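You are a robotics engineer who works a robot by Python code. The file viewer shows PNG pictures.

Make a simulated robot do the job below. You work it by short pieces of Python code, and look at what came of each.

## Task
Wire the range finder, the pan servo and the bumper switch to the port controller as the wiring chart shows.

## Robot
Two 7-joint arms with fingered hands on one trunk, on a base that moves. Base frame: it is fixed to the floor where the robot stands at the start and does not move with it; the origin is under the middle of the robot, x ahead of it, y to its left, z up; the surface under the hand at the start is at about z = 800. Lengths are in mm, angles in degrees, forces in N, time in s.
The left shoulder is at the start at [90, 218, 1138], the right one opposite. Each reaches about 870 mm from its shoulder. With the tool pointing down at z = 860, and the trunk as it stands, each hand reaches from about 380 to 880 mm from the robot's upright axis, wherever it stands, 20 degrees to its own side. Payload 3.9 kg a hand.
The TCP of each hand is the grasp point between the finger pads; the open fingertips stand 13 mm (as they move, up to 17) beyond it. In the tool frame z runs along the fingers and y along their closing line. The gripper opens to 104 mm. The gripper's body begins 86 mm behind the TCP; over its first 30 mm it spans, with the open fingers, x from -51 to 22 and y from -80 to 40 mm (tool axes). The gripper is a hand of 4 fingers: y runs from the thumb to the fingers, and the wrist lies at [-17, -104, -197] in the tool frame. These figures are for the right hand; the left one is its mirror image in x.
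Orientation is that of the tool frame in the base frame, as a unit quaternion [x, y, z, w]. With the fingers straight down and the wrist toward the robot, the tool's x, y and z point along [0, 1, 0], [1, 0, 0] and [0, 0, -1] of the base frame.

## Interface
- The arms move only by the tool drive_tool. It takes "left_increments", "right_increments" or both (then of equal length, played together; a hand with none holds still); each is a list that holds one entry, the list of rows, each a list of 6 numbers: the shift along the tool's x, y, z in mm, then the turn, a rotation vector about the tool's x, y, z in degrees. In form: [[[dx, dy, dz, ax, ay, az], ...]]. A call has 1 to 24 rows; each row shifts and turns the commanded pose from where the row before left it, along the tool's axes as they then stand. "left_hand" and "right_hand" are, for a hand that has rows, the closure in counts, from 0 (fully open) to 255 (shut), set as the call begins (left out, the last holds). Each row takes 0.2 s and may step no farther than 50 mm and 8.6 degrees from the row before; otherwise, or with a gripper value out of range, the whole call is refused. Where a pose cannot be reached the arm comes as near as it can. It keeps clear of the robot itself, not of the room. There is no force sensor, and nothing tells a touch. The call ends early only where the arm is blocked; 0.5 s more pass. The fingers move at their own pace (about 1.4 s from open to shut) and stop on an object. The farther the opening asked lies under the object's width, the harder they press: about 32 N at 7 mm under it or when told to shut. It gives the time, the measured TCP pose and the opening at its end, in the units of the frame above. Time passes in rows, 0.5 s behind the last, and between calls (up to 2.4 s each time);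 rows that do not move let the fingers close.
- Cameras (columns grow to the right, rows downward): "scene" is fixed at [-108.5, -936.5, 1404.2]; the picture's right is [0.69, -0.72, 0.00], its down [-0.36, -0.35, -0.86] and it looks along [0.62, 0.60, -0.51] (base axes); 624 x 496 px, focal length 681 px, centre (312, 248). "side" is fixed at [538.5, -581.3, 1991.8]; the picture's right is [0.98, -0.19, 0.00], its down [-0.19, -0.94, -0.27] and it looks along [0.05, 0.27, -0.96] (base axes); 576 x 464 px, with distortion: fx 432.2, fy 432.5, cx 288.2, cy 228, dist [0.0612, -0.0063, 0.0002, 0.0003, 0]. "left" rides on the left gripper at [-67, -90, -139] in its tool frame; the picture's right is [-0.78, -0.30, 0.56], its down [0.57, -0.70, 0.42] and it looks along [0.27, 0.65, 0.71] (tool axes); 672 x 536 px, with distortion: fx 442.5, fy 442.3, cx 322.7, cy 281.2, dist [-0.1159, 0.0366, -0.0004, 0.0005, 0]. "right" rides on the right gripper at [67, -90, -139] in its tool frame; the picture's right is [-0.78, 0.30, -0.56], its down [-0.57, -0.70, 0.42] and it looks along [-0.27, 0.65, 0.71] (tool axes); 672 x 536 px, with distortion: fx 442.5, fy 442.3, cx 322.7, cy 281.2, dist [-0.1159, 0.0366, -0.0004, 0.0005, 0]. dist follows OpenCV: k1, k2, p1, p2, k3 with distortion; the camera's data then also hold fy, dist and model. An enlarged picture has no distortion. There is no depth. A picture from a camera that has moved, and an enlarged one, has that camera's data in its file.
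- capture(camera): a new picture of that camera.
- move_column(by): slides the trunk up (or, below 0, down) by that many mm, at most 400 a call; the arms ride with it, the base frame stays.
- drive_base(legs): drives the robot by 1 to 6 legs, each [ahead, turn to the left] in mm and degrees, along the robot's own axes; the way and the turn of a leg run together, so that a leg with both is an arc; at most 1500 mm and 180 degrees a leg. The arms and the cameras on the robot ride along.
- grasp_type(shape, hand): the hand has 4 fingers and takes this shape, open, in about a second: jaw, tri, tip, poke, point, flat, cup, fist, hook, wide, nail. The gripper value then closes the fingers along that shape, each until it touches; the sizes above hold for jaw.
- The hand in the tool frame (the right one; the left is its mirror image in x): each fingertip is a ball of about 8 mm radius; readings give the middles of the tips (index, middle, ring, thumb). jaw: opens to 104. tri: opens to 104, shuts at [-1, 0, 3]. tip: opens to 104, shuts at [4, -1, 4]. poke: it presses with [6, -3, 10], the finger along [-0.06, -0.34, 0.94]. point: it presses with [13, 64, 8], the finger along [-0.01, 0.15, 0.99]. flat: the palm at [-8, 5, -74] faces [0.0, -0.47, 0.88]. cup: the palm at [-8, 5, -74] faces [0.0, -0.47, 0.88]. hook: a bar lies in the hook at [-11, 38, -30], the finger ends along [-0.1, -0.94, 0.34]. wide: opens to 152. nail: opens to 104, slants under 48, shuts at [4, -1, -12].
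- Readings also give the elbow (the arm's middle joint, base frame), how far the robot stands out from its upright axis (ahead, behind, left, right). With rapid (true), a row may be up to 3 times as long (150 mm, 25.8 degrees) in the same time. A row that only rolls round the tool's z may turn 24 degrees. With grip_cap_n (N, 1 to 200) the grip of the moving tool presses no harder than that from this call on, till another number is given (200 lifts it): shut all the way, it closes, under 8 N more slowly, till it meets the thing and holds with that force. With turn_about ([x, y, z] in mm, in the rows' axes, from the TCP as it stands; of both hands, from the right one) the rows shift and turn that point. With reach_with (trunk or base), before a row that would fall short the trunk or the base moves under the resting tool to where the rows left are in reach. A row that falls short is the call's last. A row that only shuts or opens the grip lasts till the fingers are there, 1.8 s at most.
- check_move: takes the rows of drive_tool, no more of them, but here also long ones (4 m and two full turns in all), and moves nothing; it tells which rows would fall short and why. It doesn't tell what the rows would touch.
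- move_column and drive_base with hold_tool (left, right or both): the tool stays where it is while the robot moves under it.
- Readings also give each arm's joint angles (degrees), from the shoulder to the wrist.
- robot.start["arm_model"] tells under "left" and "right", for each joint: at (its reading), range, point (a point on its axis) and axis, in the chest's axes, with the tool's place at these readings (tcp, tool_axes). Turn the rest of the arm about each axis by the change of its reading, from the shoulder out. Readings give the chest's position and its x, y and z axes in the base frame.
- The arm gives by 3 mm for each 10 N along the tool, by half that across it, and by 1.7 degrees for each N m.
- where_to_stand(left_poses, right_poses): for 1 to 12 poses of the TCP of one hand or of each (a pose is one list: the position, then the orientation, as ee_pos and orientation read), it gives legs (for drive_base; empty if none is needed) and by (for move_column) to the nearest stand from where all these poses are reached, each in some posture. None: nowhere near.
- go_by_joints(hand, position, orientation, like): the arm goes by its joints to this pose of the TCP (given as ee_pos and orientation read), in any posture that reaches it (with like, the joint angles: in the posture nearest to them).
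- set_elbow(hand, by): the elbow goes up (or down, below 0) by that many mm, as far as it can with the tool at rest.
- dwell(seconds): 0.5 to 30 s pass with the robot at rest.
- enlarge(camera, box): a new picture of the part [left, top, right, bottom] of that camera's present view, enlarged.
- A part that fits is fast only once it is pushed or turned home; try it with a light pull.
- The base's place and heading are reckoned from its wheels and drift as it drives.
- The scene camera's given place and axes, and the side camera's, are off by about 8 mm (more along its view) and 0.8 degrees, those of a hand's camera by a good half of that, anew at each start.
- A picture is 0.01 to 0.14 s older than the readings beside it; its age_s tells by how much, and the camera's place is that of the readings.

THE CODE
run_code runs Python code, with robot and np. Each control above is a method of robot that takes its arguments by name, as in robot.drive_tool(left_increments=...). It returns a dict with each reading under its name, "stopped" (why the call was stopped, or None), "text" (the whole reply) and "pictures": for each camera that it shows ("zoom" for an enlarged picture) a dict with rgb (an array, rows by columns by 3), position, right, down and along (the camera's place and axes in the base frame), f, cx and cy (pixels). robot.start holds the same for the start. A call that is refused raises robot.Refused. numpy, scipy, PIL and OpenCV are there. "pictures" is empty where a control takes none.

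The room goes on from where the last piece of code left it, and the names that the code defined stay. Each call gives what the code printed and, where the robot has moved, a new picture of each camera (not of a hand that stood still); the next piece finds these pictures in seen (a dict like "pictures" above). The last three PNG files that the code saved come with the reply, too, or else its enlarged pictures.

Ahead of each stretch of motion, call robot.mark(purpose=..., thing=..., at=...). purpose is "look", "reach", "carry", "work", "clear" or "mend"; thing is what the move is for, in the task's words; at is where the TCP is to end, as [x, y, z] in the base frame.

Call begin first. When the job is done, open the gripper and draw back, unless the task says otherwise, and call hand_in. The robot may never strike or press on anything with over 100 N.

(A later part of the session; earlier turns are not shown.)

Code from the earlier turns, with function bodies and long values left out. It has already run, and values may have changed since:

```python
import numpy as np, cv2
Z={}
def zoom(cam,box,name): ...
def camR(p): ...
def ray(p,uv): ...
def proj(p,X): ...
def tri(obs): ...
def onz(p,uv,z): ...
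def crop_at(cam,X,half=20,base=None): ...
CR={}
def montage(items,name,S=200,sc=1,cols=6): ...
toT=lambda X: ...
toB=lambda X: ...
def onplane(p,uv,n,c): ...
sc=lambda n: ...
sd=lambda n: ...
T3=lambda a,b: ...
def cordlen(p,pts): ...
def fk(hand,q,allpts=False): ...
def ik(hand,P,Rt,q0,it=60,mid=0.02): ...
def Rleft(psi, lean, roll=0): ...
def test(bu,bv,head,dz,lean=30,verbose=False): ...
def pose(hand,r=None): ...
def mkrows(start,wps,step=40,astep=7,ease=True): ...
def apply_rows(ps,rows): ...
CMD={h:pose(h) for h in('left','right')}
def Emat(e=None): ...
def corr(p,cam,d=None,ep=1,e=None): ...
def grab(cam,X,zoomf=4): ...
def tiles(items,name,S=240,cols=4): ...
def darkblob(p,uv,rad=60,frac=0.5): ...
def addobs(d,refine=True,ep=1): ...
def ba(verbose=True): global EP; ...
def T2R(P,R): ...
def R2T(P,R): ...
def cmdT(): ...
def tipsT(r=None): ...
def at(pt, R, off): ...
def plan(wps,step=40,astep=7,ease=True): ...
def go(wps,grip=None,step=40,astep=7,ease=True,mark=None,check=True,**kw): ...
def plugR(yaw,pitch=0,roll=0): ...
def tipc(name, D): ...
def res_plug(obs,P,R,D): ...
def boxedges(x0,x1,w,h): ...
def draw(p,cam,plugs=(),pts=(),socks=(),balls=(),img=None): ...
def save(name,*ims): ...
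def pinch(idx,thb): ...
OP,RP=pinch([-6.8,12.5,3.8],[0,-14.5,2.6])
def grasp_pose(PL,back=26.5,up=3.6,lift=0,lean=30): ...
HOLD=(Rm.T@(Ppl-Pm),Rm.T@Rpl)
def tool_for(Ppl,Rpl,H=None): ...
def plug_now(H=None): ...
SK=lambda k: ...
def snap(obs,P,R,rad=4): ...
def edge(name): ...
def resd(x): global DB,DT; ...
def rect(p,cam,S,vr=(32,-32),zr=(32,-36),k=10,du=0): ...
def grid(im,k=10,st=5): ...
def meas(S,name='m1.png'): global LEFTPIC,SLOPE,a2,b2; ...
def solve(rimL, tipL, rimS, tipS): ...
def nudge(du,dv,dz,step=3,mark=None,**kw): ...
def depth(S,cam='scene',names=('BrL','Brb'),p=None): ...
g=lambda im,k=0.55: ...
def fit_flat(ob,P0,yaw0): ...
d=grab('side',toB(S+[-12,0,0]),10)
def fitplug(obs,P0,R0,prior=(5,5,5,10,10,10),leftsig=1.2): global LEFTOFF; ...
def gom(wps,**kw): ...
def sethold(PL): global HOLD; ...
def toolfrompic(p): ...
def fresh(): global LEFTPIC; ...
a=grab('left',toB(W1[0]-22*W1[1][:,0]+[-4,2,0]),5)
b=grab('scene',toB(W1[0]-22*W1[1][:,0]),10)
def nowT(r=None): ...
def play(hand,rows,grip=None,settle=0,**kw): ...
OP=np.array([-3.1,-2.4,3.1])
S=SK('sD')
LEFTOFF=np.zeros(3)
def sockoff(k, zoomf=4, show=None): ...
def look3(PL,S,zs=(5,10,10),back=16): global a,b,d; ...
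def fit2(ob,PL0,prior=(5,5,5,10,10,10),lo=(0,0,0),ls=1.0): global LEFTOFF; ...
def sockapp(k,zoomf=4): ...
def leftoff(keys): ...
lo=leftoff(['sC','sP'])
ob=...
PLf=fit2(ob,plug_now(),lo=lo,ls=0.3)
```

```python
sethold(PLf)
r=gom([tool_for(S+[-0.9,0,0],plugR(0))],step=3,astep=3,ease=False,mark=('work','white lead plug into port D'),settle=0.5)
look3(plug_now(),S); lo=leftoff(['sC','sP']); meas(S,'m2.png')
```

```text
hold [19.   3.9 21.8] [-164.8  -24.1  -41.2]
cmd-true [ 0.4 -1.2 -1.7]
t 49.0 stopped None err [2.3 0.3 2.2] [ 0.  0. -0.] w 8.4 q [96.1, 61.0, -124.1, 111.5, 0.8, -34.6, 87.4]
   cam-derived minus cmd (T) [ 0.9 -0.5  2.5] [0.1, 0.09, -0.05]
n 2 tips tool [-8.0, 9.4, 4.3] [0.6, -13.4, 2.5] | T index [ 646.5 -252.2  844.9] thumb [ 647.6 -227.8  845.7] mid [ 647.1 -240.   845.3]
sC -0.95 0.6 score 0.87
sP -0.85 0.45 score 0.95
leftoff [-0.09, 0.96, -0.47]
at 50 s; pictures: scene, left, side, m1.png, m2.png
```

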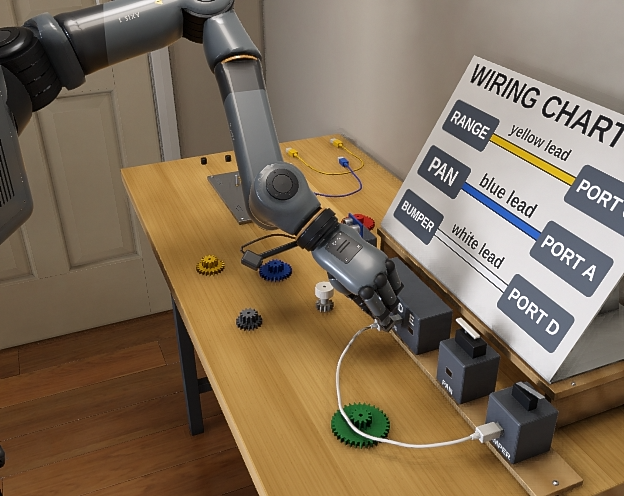

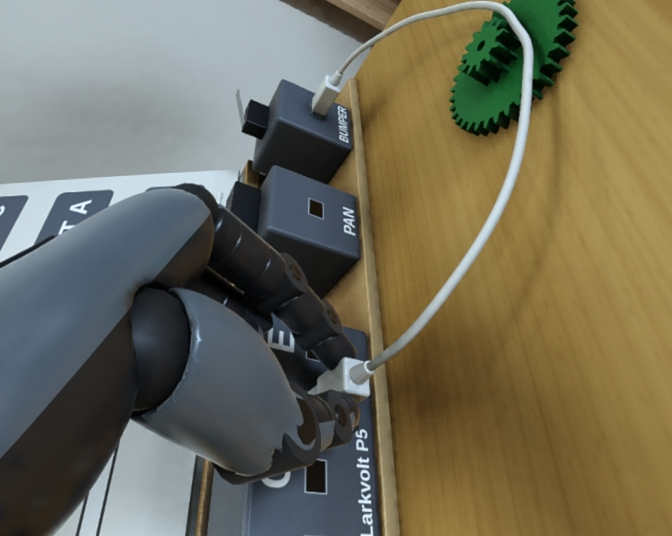

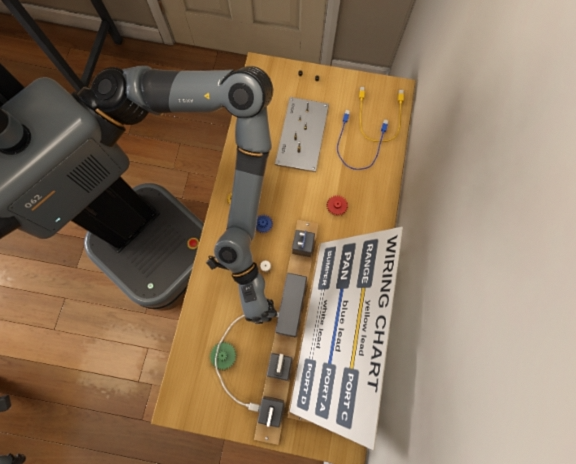

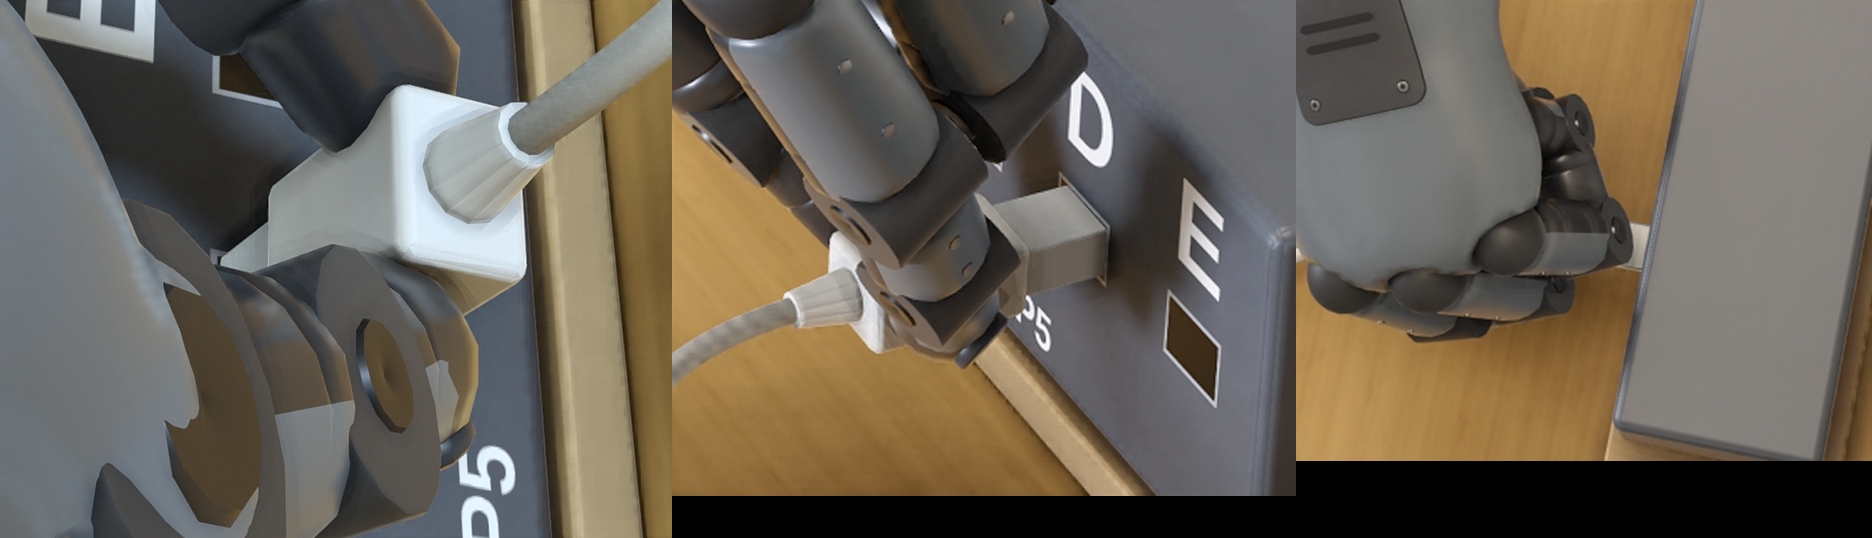

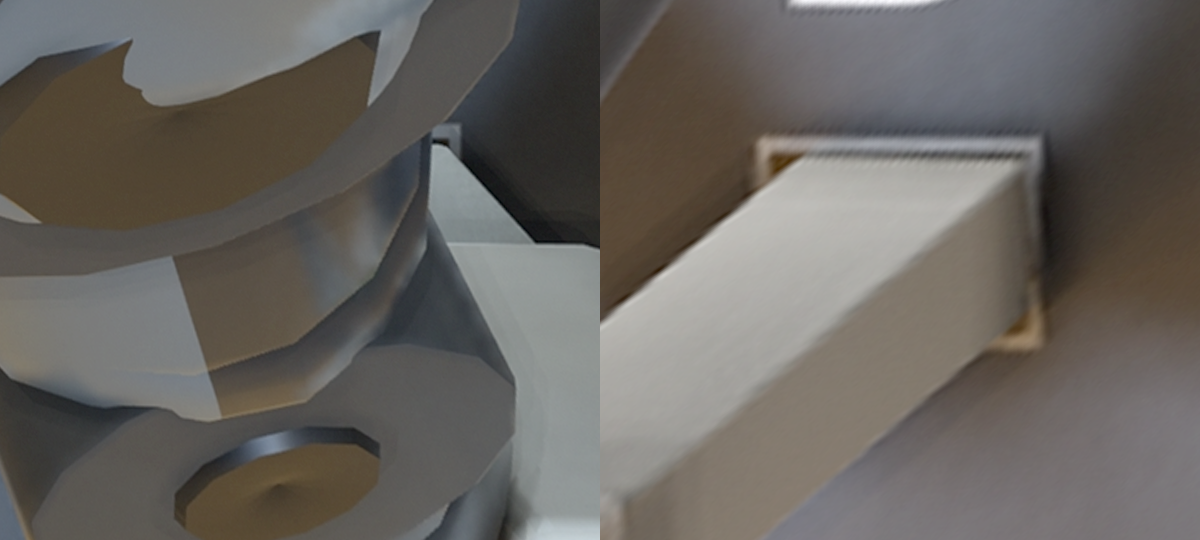

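```python
def push(first,total=16,dz=-2.2,thing=''):
    P,R=cmdT(); f=np.array(first,float)
    wps=[(P+f,R),(P+[5,f[1],f[2]],R),(P+[10,f[1],f[2]+0.3*dz],R),(P+[total,f[1],f[2]+dz],R)]
    r=go(wps,step=2.5,ease=False,check=False,mark=('work',thing)); return depth(S)
push((1.0,0.45,-0.15),thing='white lead plug into port D')
look3((S+[9,0,0],plugR(0)),S)
```

```text
t 51.5 stopped None err [-4.9  2.6  2.2] [ 0.1  0.2 -0.4] w 7.1 q [95.8, 60.7, -124.5, 109.0, -0.2, -32.1, 88.3]
   cam-derived minus cmd (T) [-6.3 -0.4  3.5] [0.04, 0.25, -0.28]
n 7 tips tool [-8.0, 9.2, 3.9] [-0.1, -12.8, 1.9] | T index [ 655.1 -251.4  843.9] thumb [ 655.8 -227.9  844.7] mid [ 655.4 -239.7  844.3]
depth by ('BrL', 'Brb') [8.3, 7.9]
at 51 s; pictures: scene, left, side, m1.png
```

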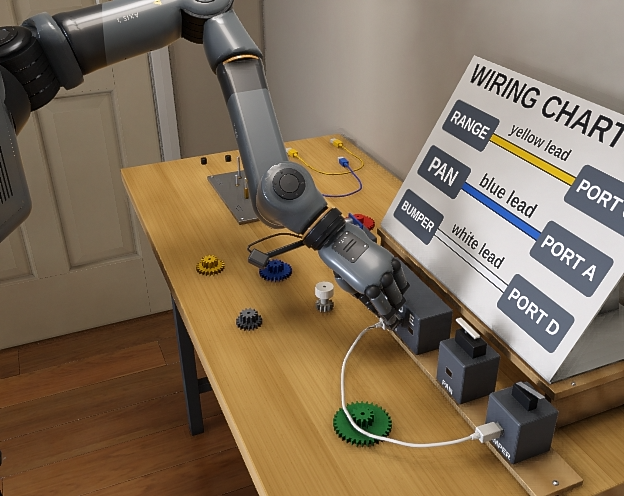

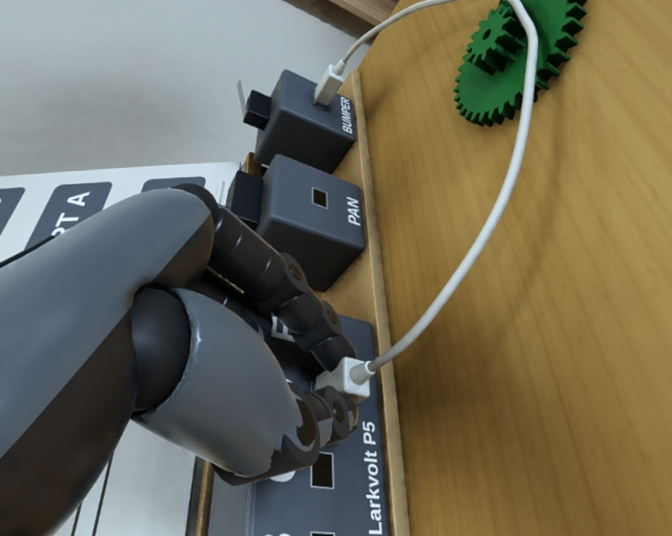

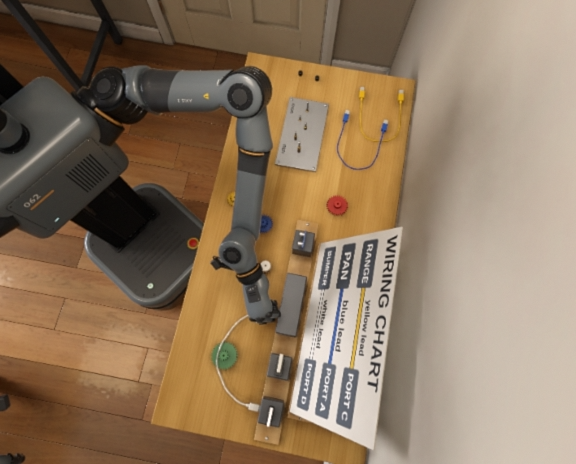

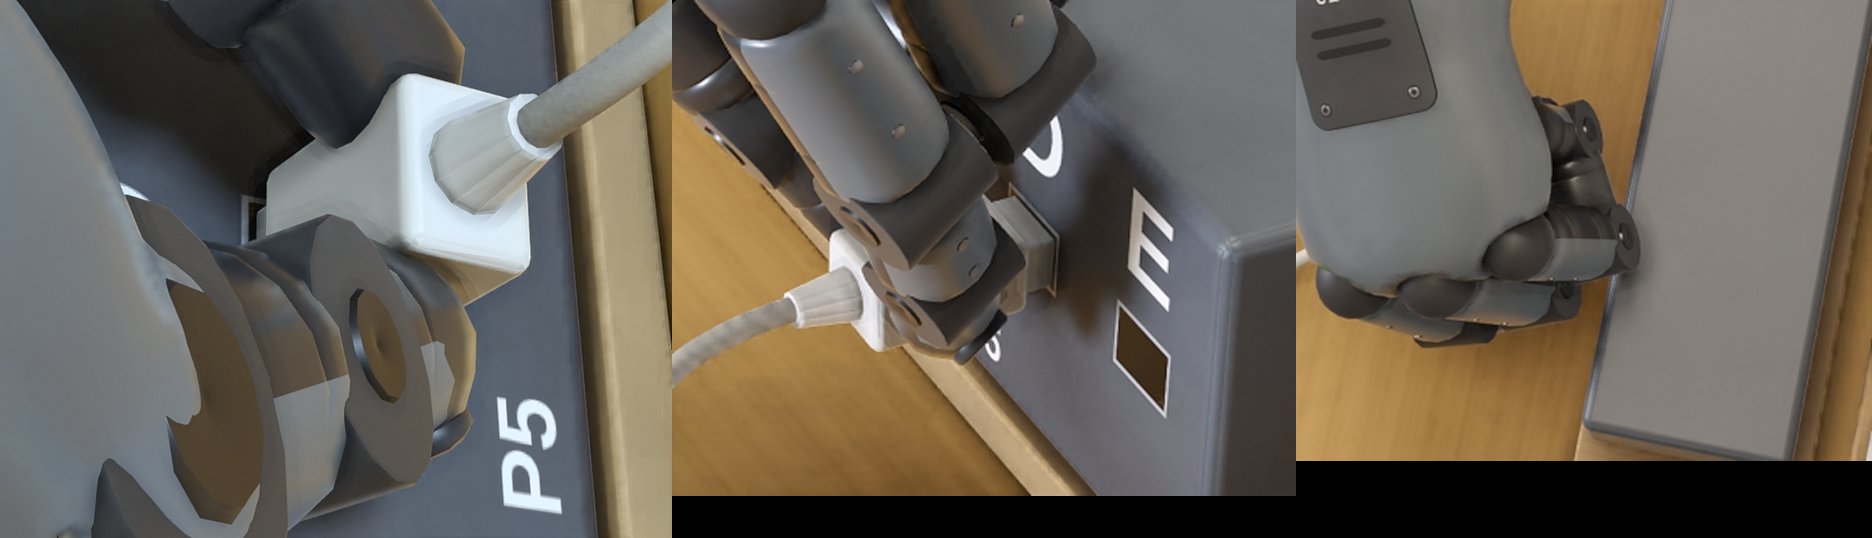

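```python
lo=leftoff(['sC','sP'])
ob=[('left',a,{'BtR':[(280,166),(303,148),(385,98)],'Bft':[(266,190),(266,225)],'BrR':[(425,76),(495,94)],'Brb':[(528,200),(530,250)],'BbL':[(518,277),(475,301)]}),
('scene',b,{'BrL':[(159,245),(158,262)],'Brb':[(194,333),(203,346)],'BbR':[(216,350),(230,346),(340,313)],'BfR':[(355,275),(354,300)],'TbR':[(362,291),(374,288)]})]
PLf=fit2(ob,(S+[8.5,0,0],plugR(0)),prior=(5,0.7,0.5,10,10,10),lo=lo,ls=0.3)
SU=SK('sU'); bu=grab('scene',toB(SU+[-12,0,0]),10); du=grab('side',toB(SU+[-12,0,0]),10)
obu=[('scene',bu,{'BtL':[(200,206),(330,165)],'BrL':[(170,225),(166,260)],'Brb':[(208,342),(225,363)],'BbR':[(255,366),(395,324)],'BfR':[(418,265),(412,305)],'Bft':[(362,175),(408,230)],'TtL':[(374,173)],'TbR':[(425,292)]}),
('side',du,{'BtL':[(260,190),(325,206)],'BbR':[(245,257),(310,275)],'Brt':[(238,200),(231,238)]})]
Ssave=S;S=SU;PLu=fit2(obu,(SU+[9,0,0],plugR(0)),prior=(5,0.7,0.5,10,10,10));S=Ssave
```

```text
sC -1.0 0.85 score 0.87
sP -1.15 0.85 score 0.95
leftoff [0.16, 0.95, -0.93]
P [684.91, -238.51, 839.71] yaw,pitchup,roll -0.7 1.9 0.0 leftoff [0.1, 0.01, 0.01] sd [0.17, 0.28, 0.25, 1.21, 0.45, 0.47] res [('le:BtR', -5.1), ('sc:Brb', -2.7), ('sc:Brb', -1.7)]
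P [684.7, -238.54, 839.86] yaw,pitchup,roll -0.8 2.2 0.6 leftoff [-0.01, 0.02, -0.04] sd [0.15, 0.28, 0.25, 1.0, 0.43, 0.44] res [('le:BtR', -3.9)]
rel. socket [ 8.6 -0.1  0.2]
P [684.81, -468.27, 839.31] yaw,pitchup,roll -2.0 -0.4 -4.3 leftoff [0.0, 0.0, 0.0] sd [0.25, 0.37, 0.43, 2.16, 1.04, 0.91] res [('sc:Bft', -1.9), ('si:BtL', 1.9), ('si:BtL', 2.0), ('si:BbR', 1.9)]
P [684.92, -468.35, 839.4] yaw,pitchup,roll -3.0 0.4 -2.5 leftoff [0.0, 0.0, 0.0] sd [0.26, 0.34, 0.38, 2.47, 1.14, 0.95] res [('si:BtL', 2.1), ('si:BtL', 2.3), ('si:BbR', 3.3), ('si:BbR', 3.0)]
rel. socket [ 9.3 -0.3 -0.2]
at 51 s; pictures: fit.png
```

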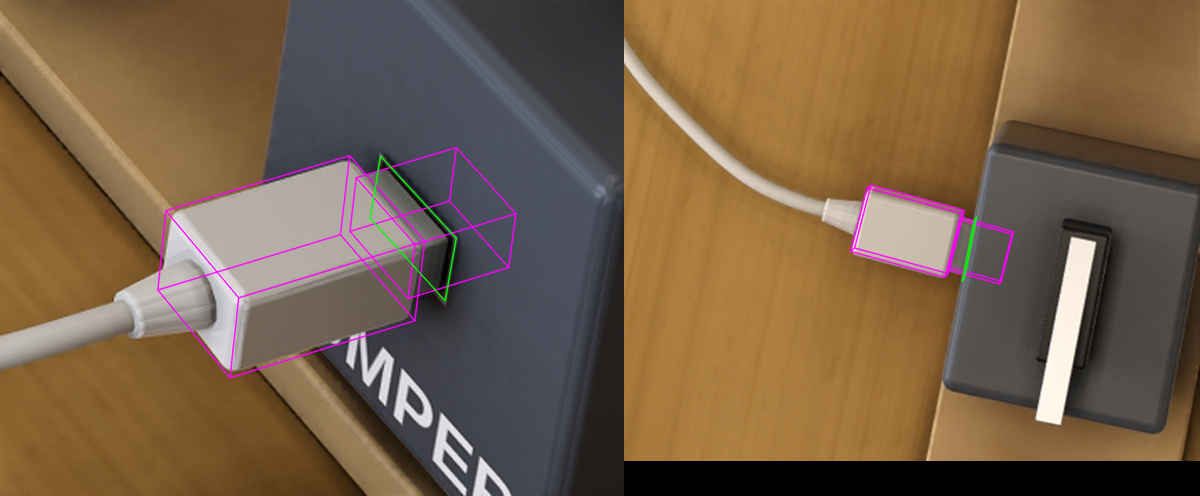

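```python
def autofit(PL0,obs_t,prior=(5,0.7,0.5,10,10,10),lo=(0,0,0),ls=0.3):
    pass
nudge(2.0,0.2,1.2,step=1.2,mark=('work','white lead plug into port D')); depth(S)
look3((S+[9,0,0],plugR(0)),S); lo=leftoff(['sC','sP'])
```

```text
t 52.4 stopped None err [-1.8  3.2  1.9] [ 0.2  0.2 -0.2] w 7.0 q [95.9, 60.8, -124.5, 108.6, 0.2, -31.5, 88.0]
   cam-derived minus cmd (T) [-3.8  0.6  2.1] [0.23, 0.31, -0.14]
n 2 tips tool [-8.0, 9.2, 3.9] [1.4, -13.2, 1.6] | T index [ 659.6 -250.2  843.7] thumb [ 661.3 -225.9  845.4] mid [ 660.4 -238.1  844.6]
plug by reading [13.7  0.1 -0.8]
depth by ('BrL', 'Brb') [12.7, 12.8]
sC -0.05 -0.15 score 0.93
sP 0.3 -0.35 score 0.96
leftoff [-0.34, 0.13, 0.43]
at 52 s; pictures: scene, left, side, m1.png
```

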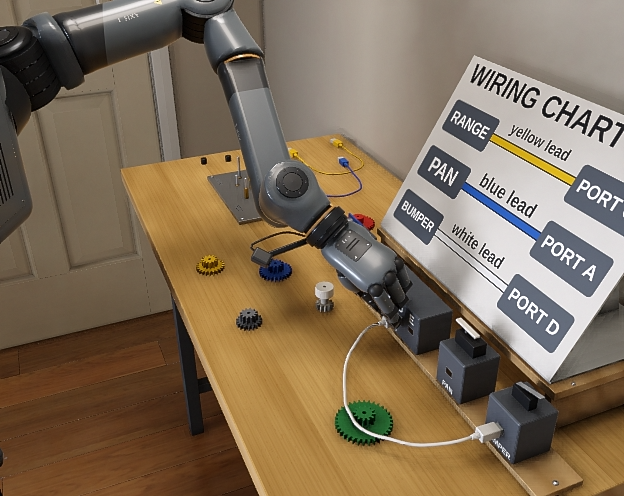

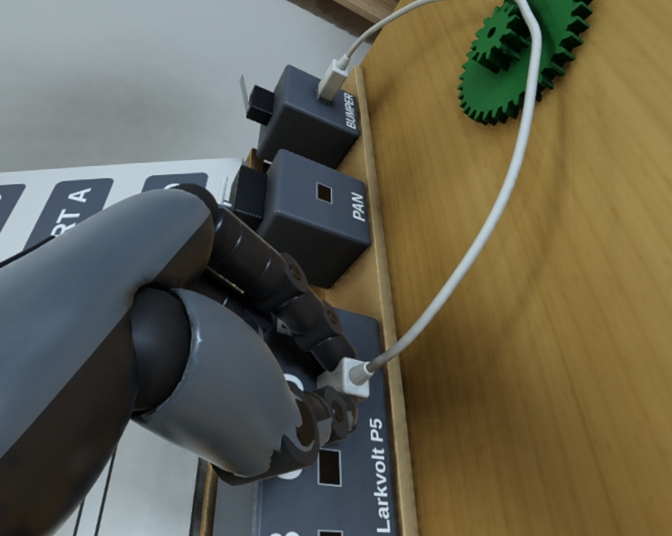

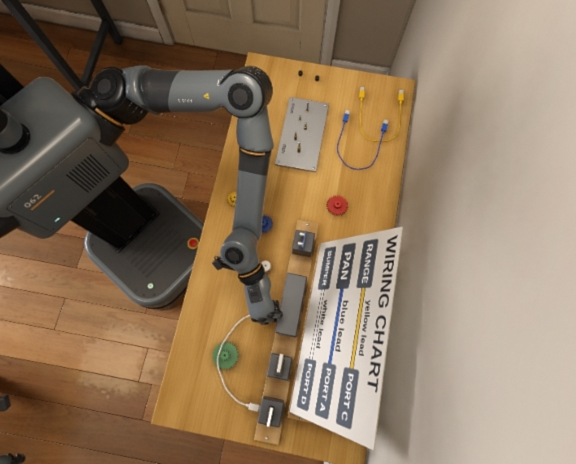

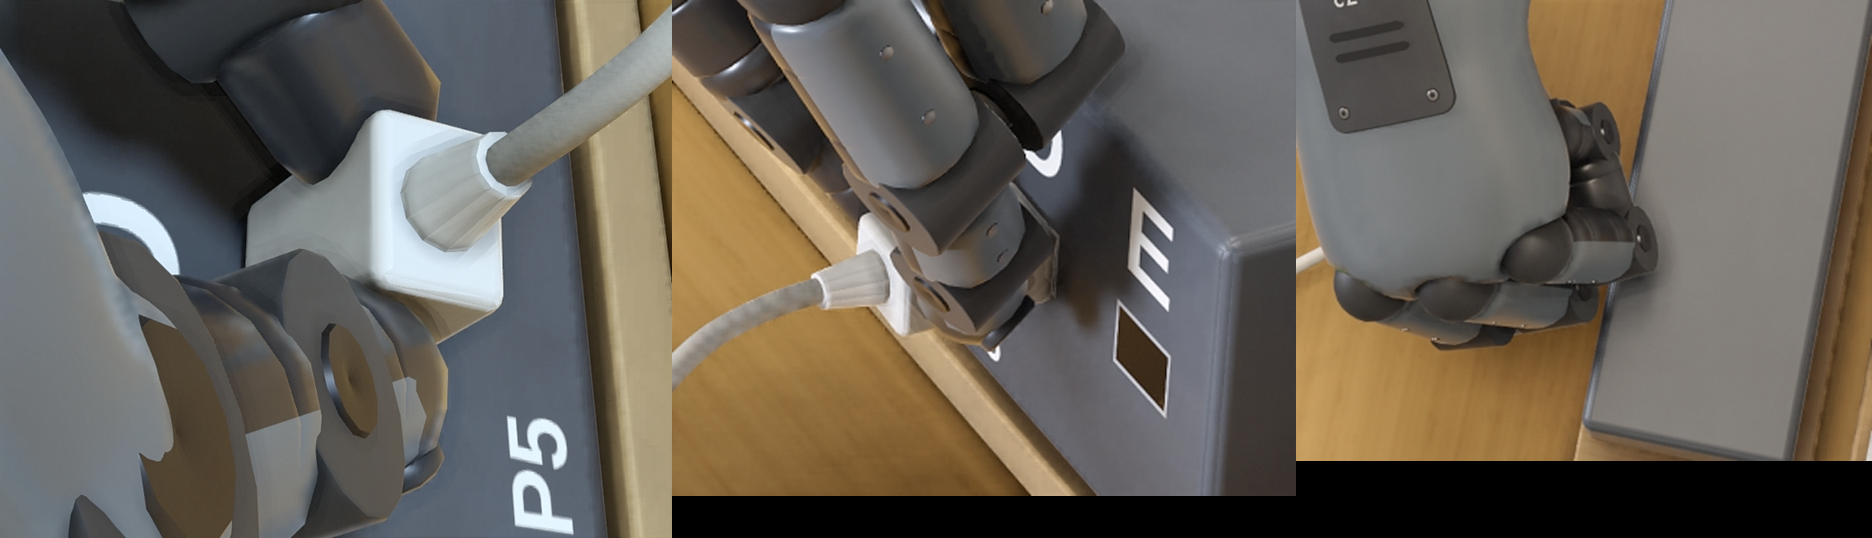

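```python
nudge(-6.3,0,0.8,step=2.2,mark=('work','white lead plug in port D: light pull'),settle=0.5); depth(S)
look3((S+[13,0,0],plugR(0)),S); lo=leftoff(['sC','sP'])
```

```text
t 53.5 stopped None err [1.5 0.2 0.9] [ 0.1 -0.1  0.1] w 7.0 q [95.8, 60.9, -124.3, 109.3, 0.1, -32.7, 88.0]
   cam-derived minus cmd (T) [2.6 0.4 1.5] [0.14, -0.0, 0.14]
n 3 tips tool [-8.0, 9.2, 3.9] [1.4, -13.2, 1.6] | T index [ 659.7 -250.5  843.9] thumb [ 661.3 -226.2  845.6] mid [ 660.5 -238.3  844.8]
plug by reading [13.8 -0.  -0.5]
depth by ('BrL', 'Brb') [12.5, 12.6]
sC -0.55 0.95 score 0.92
sP 0.65 0.7 score 0.96
leftoff [-1.18, 0.81, -0.19]
at 54 s; pictures: scene, side, m1.png
```

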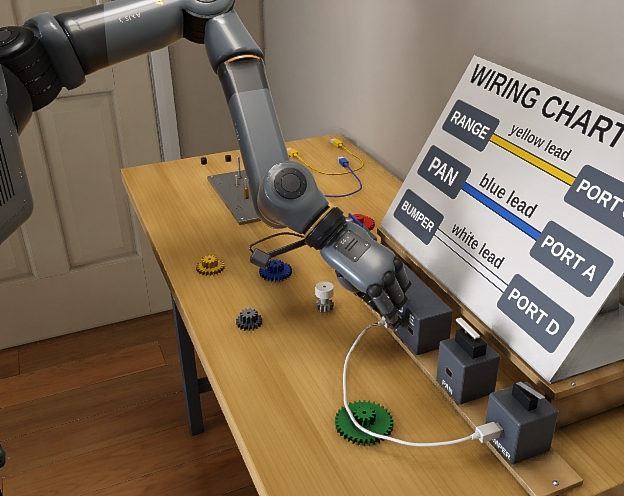

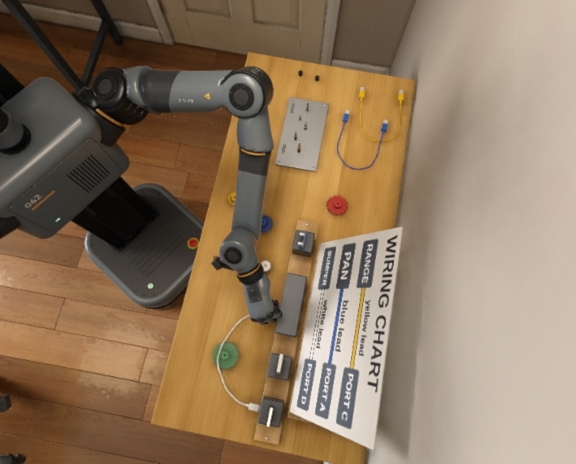

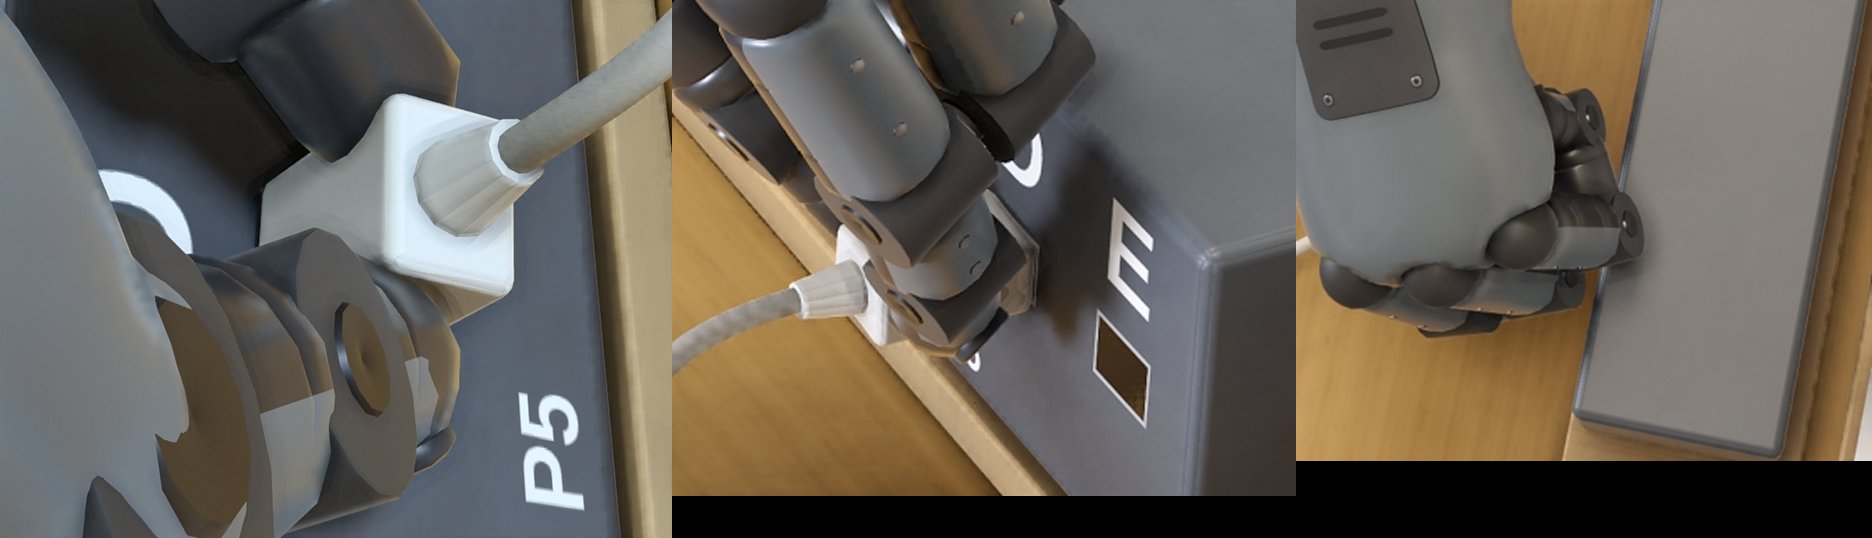

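```python
def release(thing,du=1.8,grip=182):
    robot.mark(purpose='clear',thing=thing,at=[float(x) for x in (CMD['left'][0]+toB([-10,0,25])).round()])
    rows=plan([(cmdT()[0]+[du,0,0],cmdT()[1])],step=5,ease=False)+[[0]*6]*2
    play('left',rows,grip=grip)
release('white lead plug in port D')
S=SK('sU'); P,R=cmdT(); PLs=(S+[9.3,0,0],plugR(0))
BIAS=np.array([0.3,0.8,1.6])  # true minus commanded, in free air
def gob(wps,**kw): return go([(P-BIAS,R) for P,R in wps],**kw)
r=gob([(P+[-10,0,25],R),at((630,-350,885),Rleft(0,30)@RP.T,OP),grasp_pose(PLs,back=29,up=1.5,lift=18)],mark=('mend','white lead plug in the bumper switch'),settle=0.5)
look3(PLu,S,zs=(4,10,10),back=20)
save('m2.png',draw(a,'left',[PLu],socks=[S],balls=tipsT()[[0,3]]),grab('scene',toB(SK('sD')+[-10,0,0]),10)['rgb'])
```

```text
t 55.0 stopped None err [ 1.2  0.8 -0.4] [ 0.1  0.  -0.1] w 25.5 q [95.6, 60.8, -124.3, 109.1, -0.1, -32.4, 88.0]
   cam-derived minus cmd (T) [-0.   1.   0.6] [0.15, 0.0, 0.09]
t 57.2 stopped None err [-0.5 -0.3  0.7] [0.1 0.3 0. ] w 31.1 q [102.8, 15.3, -126.8, 64.8, 45.2, -23.1, 69.9]
   cam-derived minus cmd (T) [-2.  -2.1  1. ] [0.03, 0.35, 0.19]
n 8 tips tool [-8.6, 21.9, 3.7] [0.3, -23.5, 3.2] | T index [ 654.  -495.8  859.3] thumb [ 652.5 -449.7  856.8] mid [ 653.3 -472.8  858. ]
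at 58 s; pictures: scene, left, side, m1.png, m2.png
```

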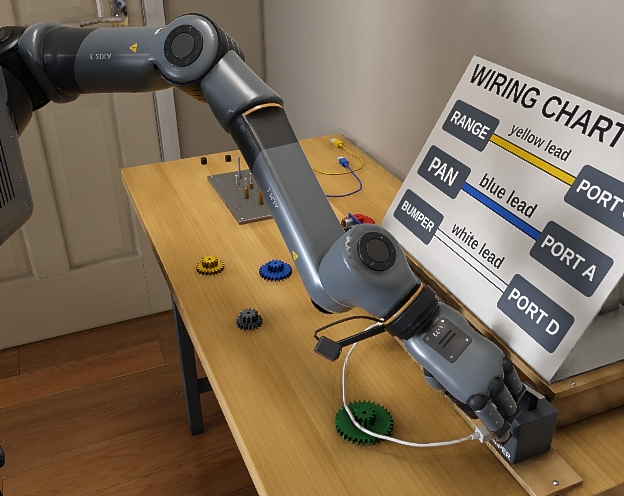

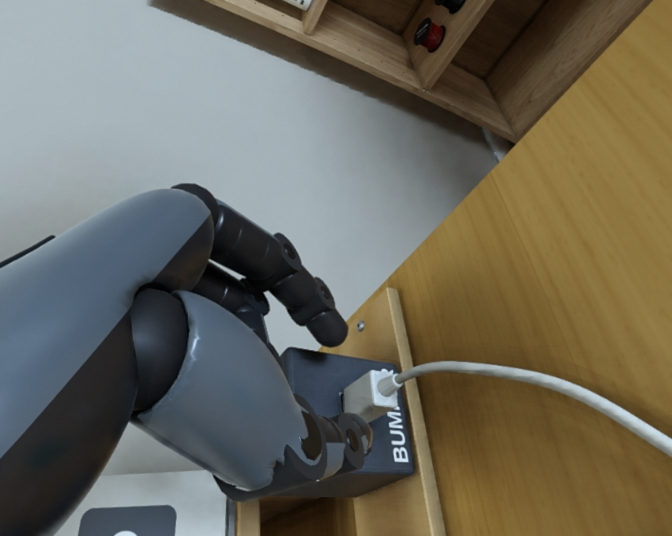

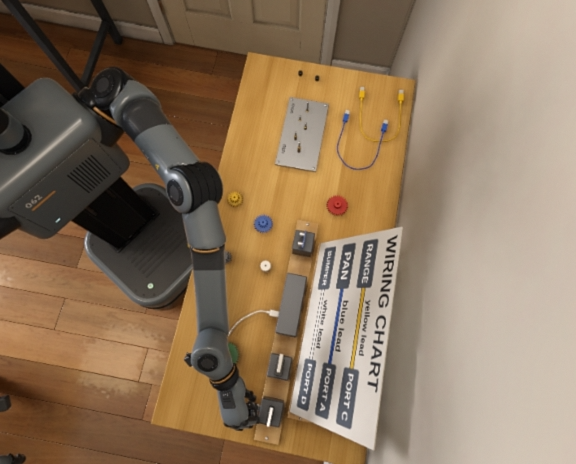

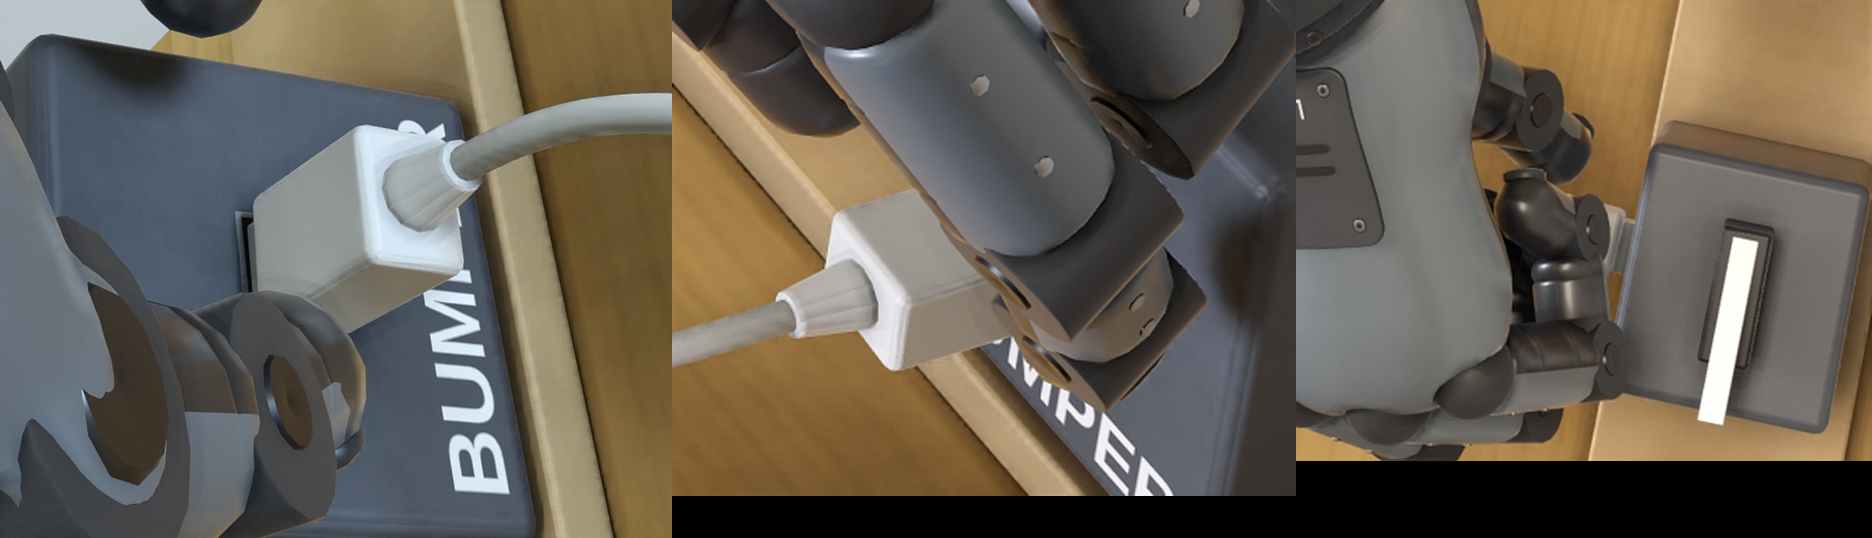

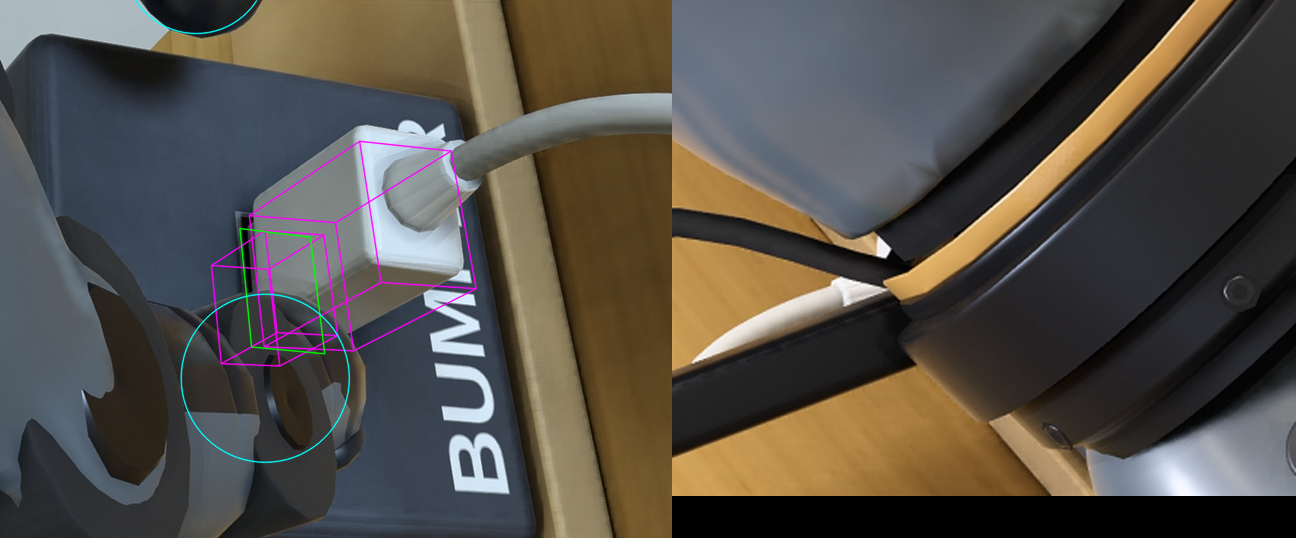

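```python
REF={'sU':CR['sU/scene'][0],'sP':CR['sP/scene'][0],'sR':Z['s_ctrl'],'sA':Z['s6_ports'],'sC':Z['s6_ports']}
def faceapp(k,vr,zr,zoomf=3):
    Sx=SK(k); cx=Sx+[0,np.mean(vr),np.mean(zr)]; p=grab('left',toB(cx),zoomf)
    T=rect(REF[k],'scene',Sx,vr=vr,zr=zr,k=10).astype('f4').mean(2); im=rect(p,'left',Sx,vr=(vr[0]+5,vr[1]-5),zr=(zr[0]+5,zr[1]-5),k=10).astype('f4').mean(2)
    m=cv2.matchTemplate(im,T,cv2.TM_CCOEFF_NORMED); _,q,_,(x,y)=cv2.minMaxLoc(m); c=toT(corr(p,'left')['position'])-cx
    return -(x-50)/10,-(y-50)/10,c[1]/c[0],c[2]/c[0],q
def leftoff(keys):
    A=[];y=[]
    for k in keys:
        dv,dz,sv,sz,q=sockapp(k) if isinstance(k,str) else faceapp(*k); print(k,round(dv,2),round(dz,2),'score',round(q,2))
        if q>0.55: A+=[[sv,-1,0],[sz,0,-1]];y+=[dv,dz]
    A=np.array(A+list(np.eye(3)*0.12));y=np.array(y+[0,0,0]); o=np.linalg.lstsq(A,y,rcond=None)[0]; print('leftoff',o.round(2).tolist()); return o
lo=leftoff([('sU',(24,0),(-18,-28))])
ob=[('left',a,{'BtR':[(268,190),(340,134)],'Bft':[(253,225),(256,280)],'BrR':[(372,125),(410,132)],'Brb':[(461,235),(463,258)],'BbL':[(450,278),(365,324)]}),
('scene',b,{'BtL':[(180,207),(235,191)],'BrL':[(159,225),(155,260)],'Brb':[(195,340),(213,363)],'BbR':[(243,365),(300,347)]}),('side',d,{'BtL':[(312,206),(322,208)]})]
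PLf=fit2(ob,PLu,prior=(5,0.7,0.5,10,10,10),lo=lo,ls=0.5)
print(LEFTOFF,nowT()[0]+LEFTOFF-cmdT()[0])
```

```text
('sU', (24, 0), (-18, -28)) -1.6 -0.1 score 0.98
leftoff [0.37, 1.45, -0.17]
P [685.2, -467.49, 839.45] yaw,pitchup,roll -1.7 0.8 0.7 leftoff [0.22, 0.55, -0.34] sd [0.29, 0.41, 0.35, 1.13, 0.75, 0.56] res [('le:BtR', 2.0)]
P [685.22, -467.51, 839.21] yaw,pitchup,roll -2.1 0.8 0.9 leftoff [0.12, 0.82, -0.48] sd [0.3, 0.41, 0.38, 1.02, 0.59, 0.47] res [('si:BtL', 1.7), ('si:BtL', 1.5)]
rel. socket [ 9.6  0.6 -0.4]
[ 0.5  2.3 -0.6] [-1.5  0.2  0.4]
at 58 s; pictures: fit.png
```

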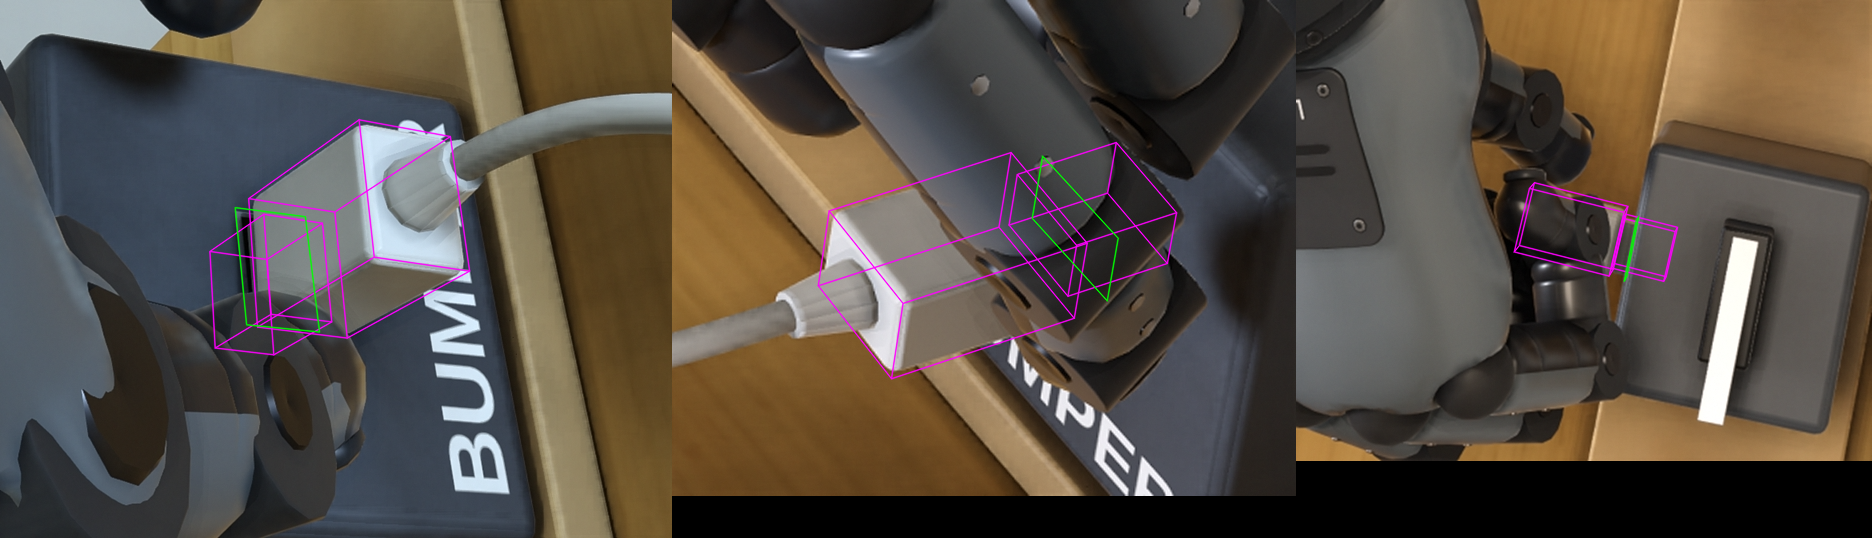

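```python
print('pinch point from hold',HOLD[0]+HOLD[1]@[-26.5,0,4.5])
LEFTOFF=np.array([0.4,1.9,-0.4])
G=grasp_pose((S+[9.4,0.6,0],plugR(0)),back=29,up=1.0)
r=gom([G],step=7,mark=('mend','white lead plug in the bumper switch'))
r=play('left',[[0]*6],grip=255,grip_cap_n=200); depth(S)
robot.mark(purpose='work',thing='white lead plug into the bumper switch',at=[float(x) for x in (CMD['left'][0]+toB([8,0,0])).round()])
nudge(8,-0.4,-0.8,step=1.6); depth(S)
look3((S+[11,0,0],plugR(0)),S); lo=leftoff([('sU',(24,0),(-18,-28))])
```

```text
pinch point from hold [-1.4 -1.4  5.1]
cmd-true [ 1.6  0.2 -0.6]
t 58.6 stopped None err [ 1.1 -1.4  0.4] [0.  0.2 0.3] w 31.1 q [99.6, 15.0, -125.8, 63.0, 40.7, -23.5, 71.5]
   cam-derived minus cmd (T) [-0.2 -1.2  0.6] [-0.11, 0.31, 0.31]
n 3 tips tool [-8.6, 21.9, 3.7] [0.3, -23.5, 3.2] | T index [ 657.8 -493.5  841.3] thumb [ 656.3 -447.3  838.7] mid [ 657.  -470.4  840. ]
t 60.1 stopped None err [ 1.1 -1.1 -0.1] [0.  0.2 0.2] w 11.6 q [99.5, 15.0, -125.8, 63.0, 40.6, -23.5, 71.6]
   cam-derived minus cmd (T) [-0.3 -1.   0.1] [-0.12, 0.35, 0.31]
depth by ('BrL', 'Brb') [8.1, 8.8]
t 61.5 stopped None err [-5.8  2.   0.7] [0.1 0.5 0.3] w 7.3 q [99.2, 14.8, -125.9, 62.2, 41.3, -22.8, 71.0]
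   cam-derived minus cmd (T) [-7.3 -0.2  1.3] [-0.22, 0.44, 0.28]
n 6 tips tool [-7.2, 8.6, 3.4] [1.6, -15.0, 2.3] | T index [ 657.1 -479.6  840.1] thumb [ 659.4 -454.5  841.4] mid [ 658.3 -467.   840.7]
plug by reading [11.8 -1.3 -3.8]
depth by ('BrL', 'Brb') [8.0, 8.9]
('sU', (24, 0), (-18, -28)) 0.3 1.6 score 0.96
leftoff [-0.73, -0.03, -1.1]
at 62 s; pictures: scene, left, side, m1.png
```

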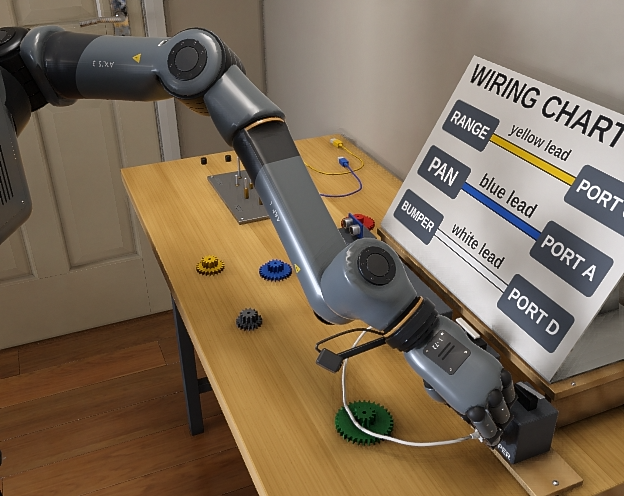

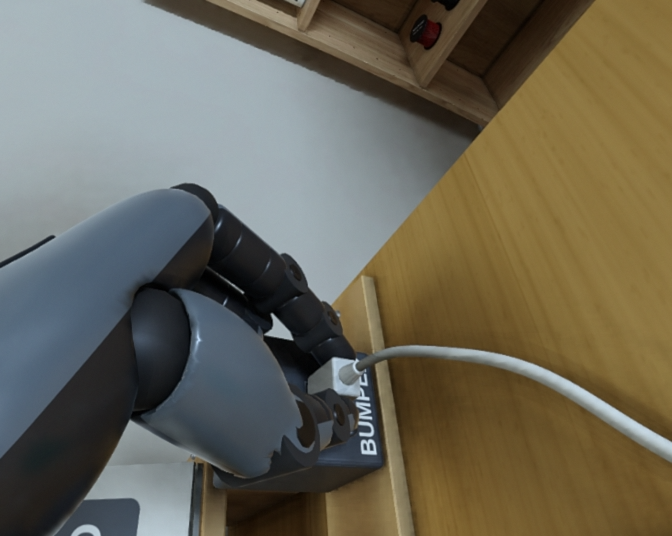

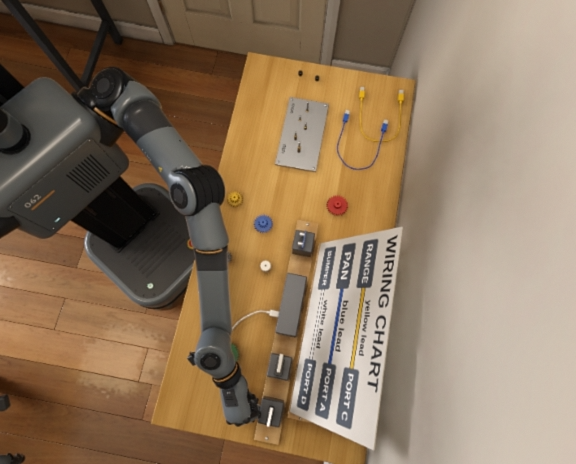

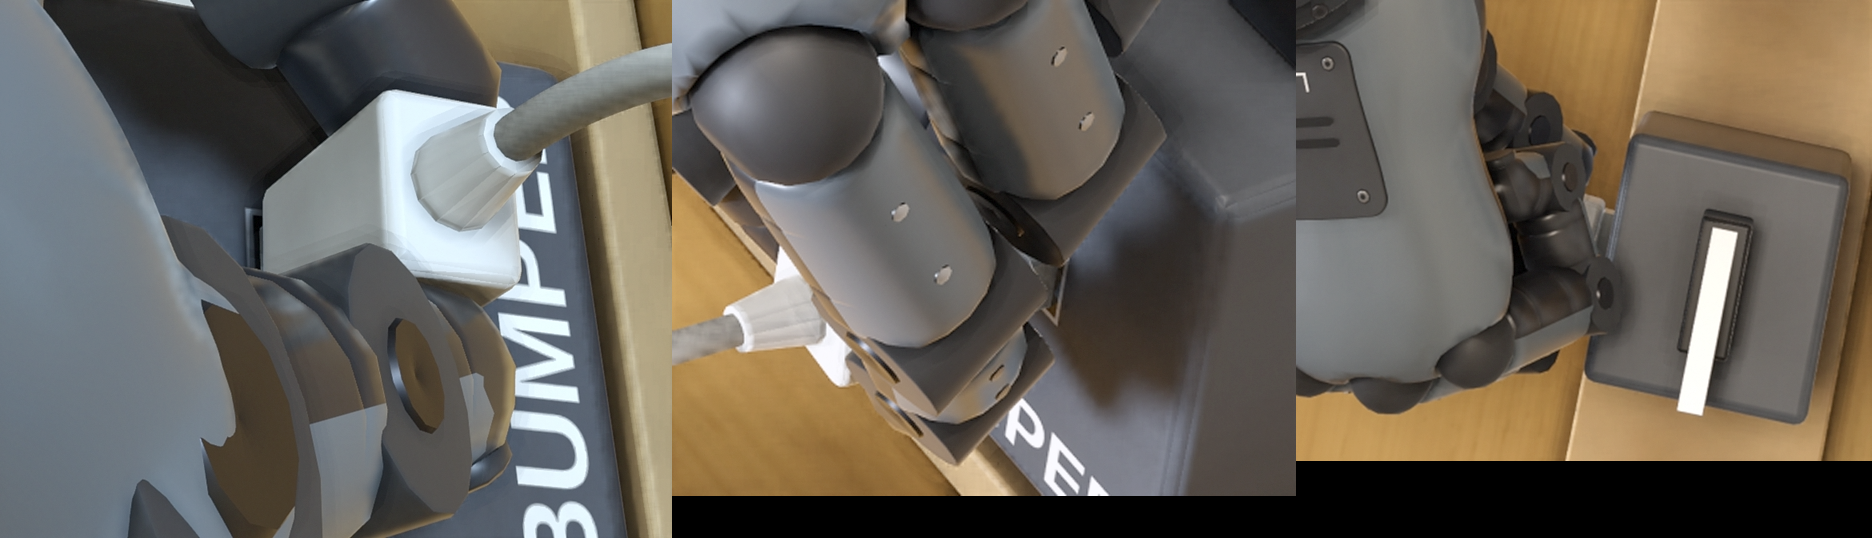

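```python
ob=[('left',a,{'BtR':[(280,176),(320,143),(370,101)],'Bft':[(263,205),(263,260)],'BrR':[(405,91),(480,104)],'Brb':[(516,215),(520,270)],'BbL':[(508,290),(485,303)]}),
('scene',b,{'BrL':[(109,255),(105,275)],'Brb':[(145,358),(163,379)]})]
PLf=fit2(ob,PLu,prior=(5,0.5,0.4,3,10,10),lo=lo,ls=0.5)
```

```text
P [685.23, -468.49, 839.42] yaw,pitchup,roll -3.5 -0.3 0.6 leftoff [0.07, 0.3, 0.12] sd [0.25, 0.35, 0.31, 0.93, 0.53, 0.57] res []
P [684.84, -468.34, 839.5] yaw,pitchup,roll -3.2 -0.1 0.7 leftoff [-0.12, 0.13, 0.01] sd [0.23, 0.34, 0.31, 0.89, 0.54, 0.56] res []
rel. socket [ 9.2 -0.3 -0.1]
at 62 s; pictures: fit.png
```

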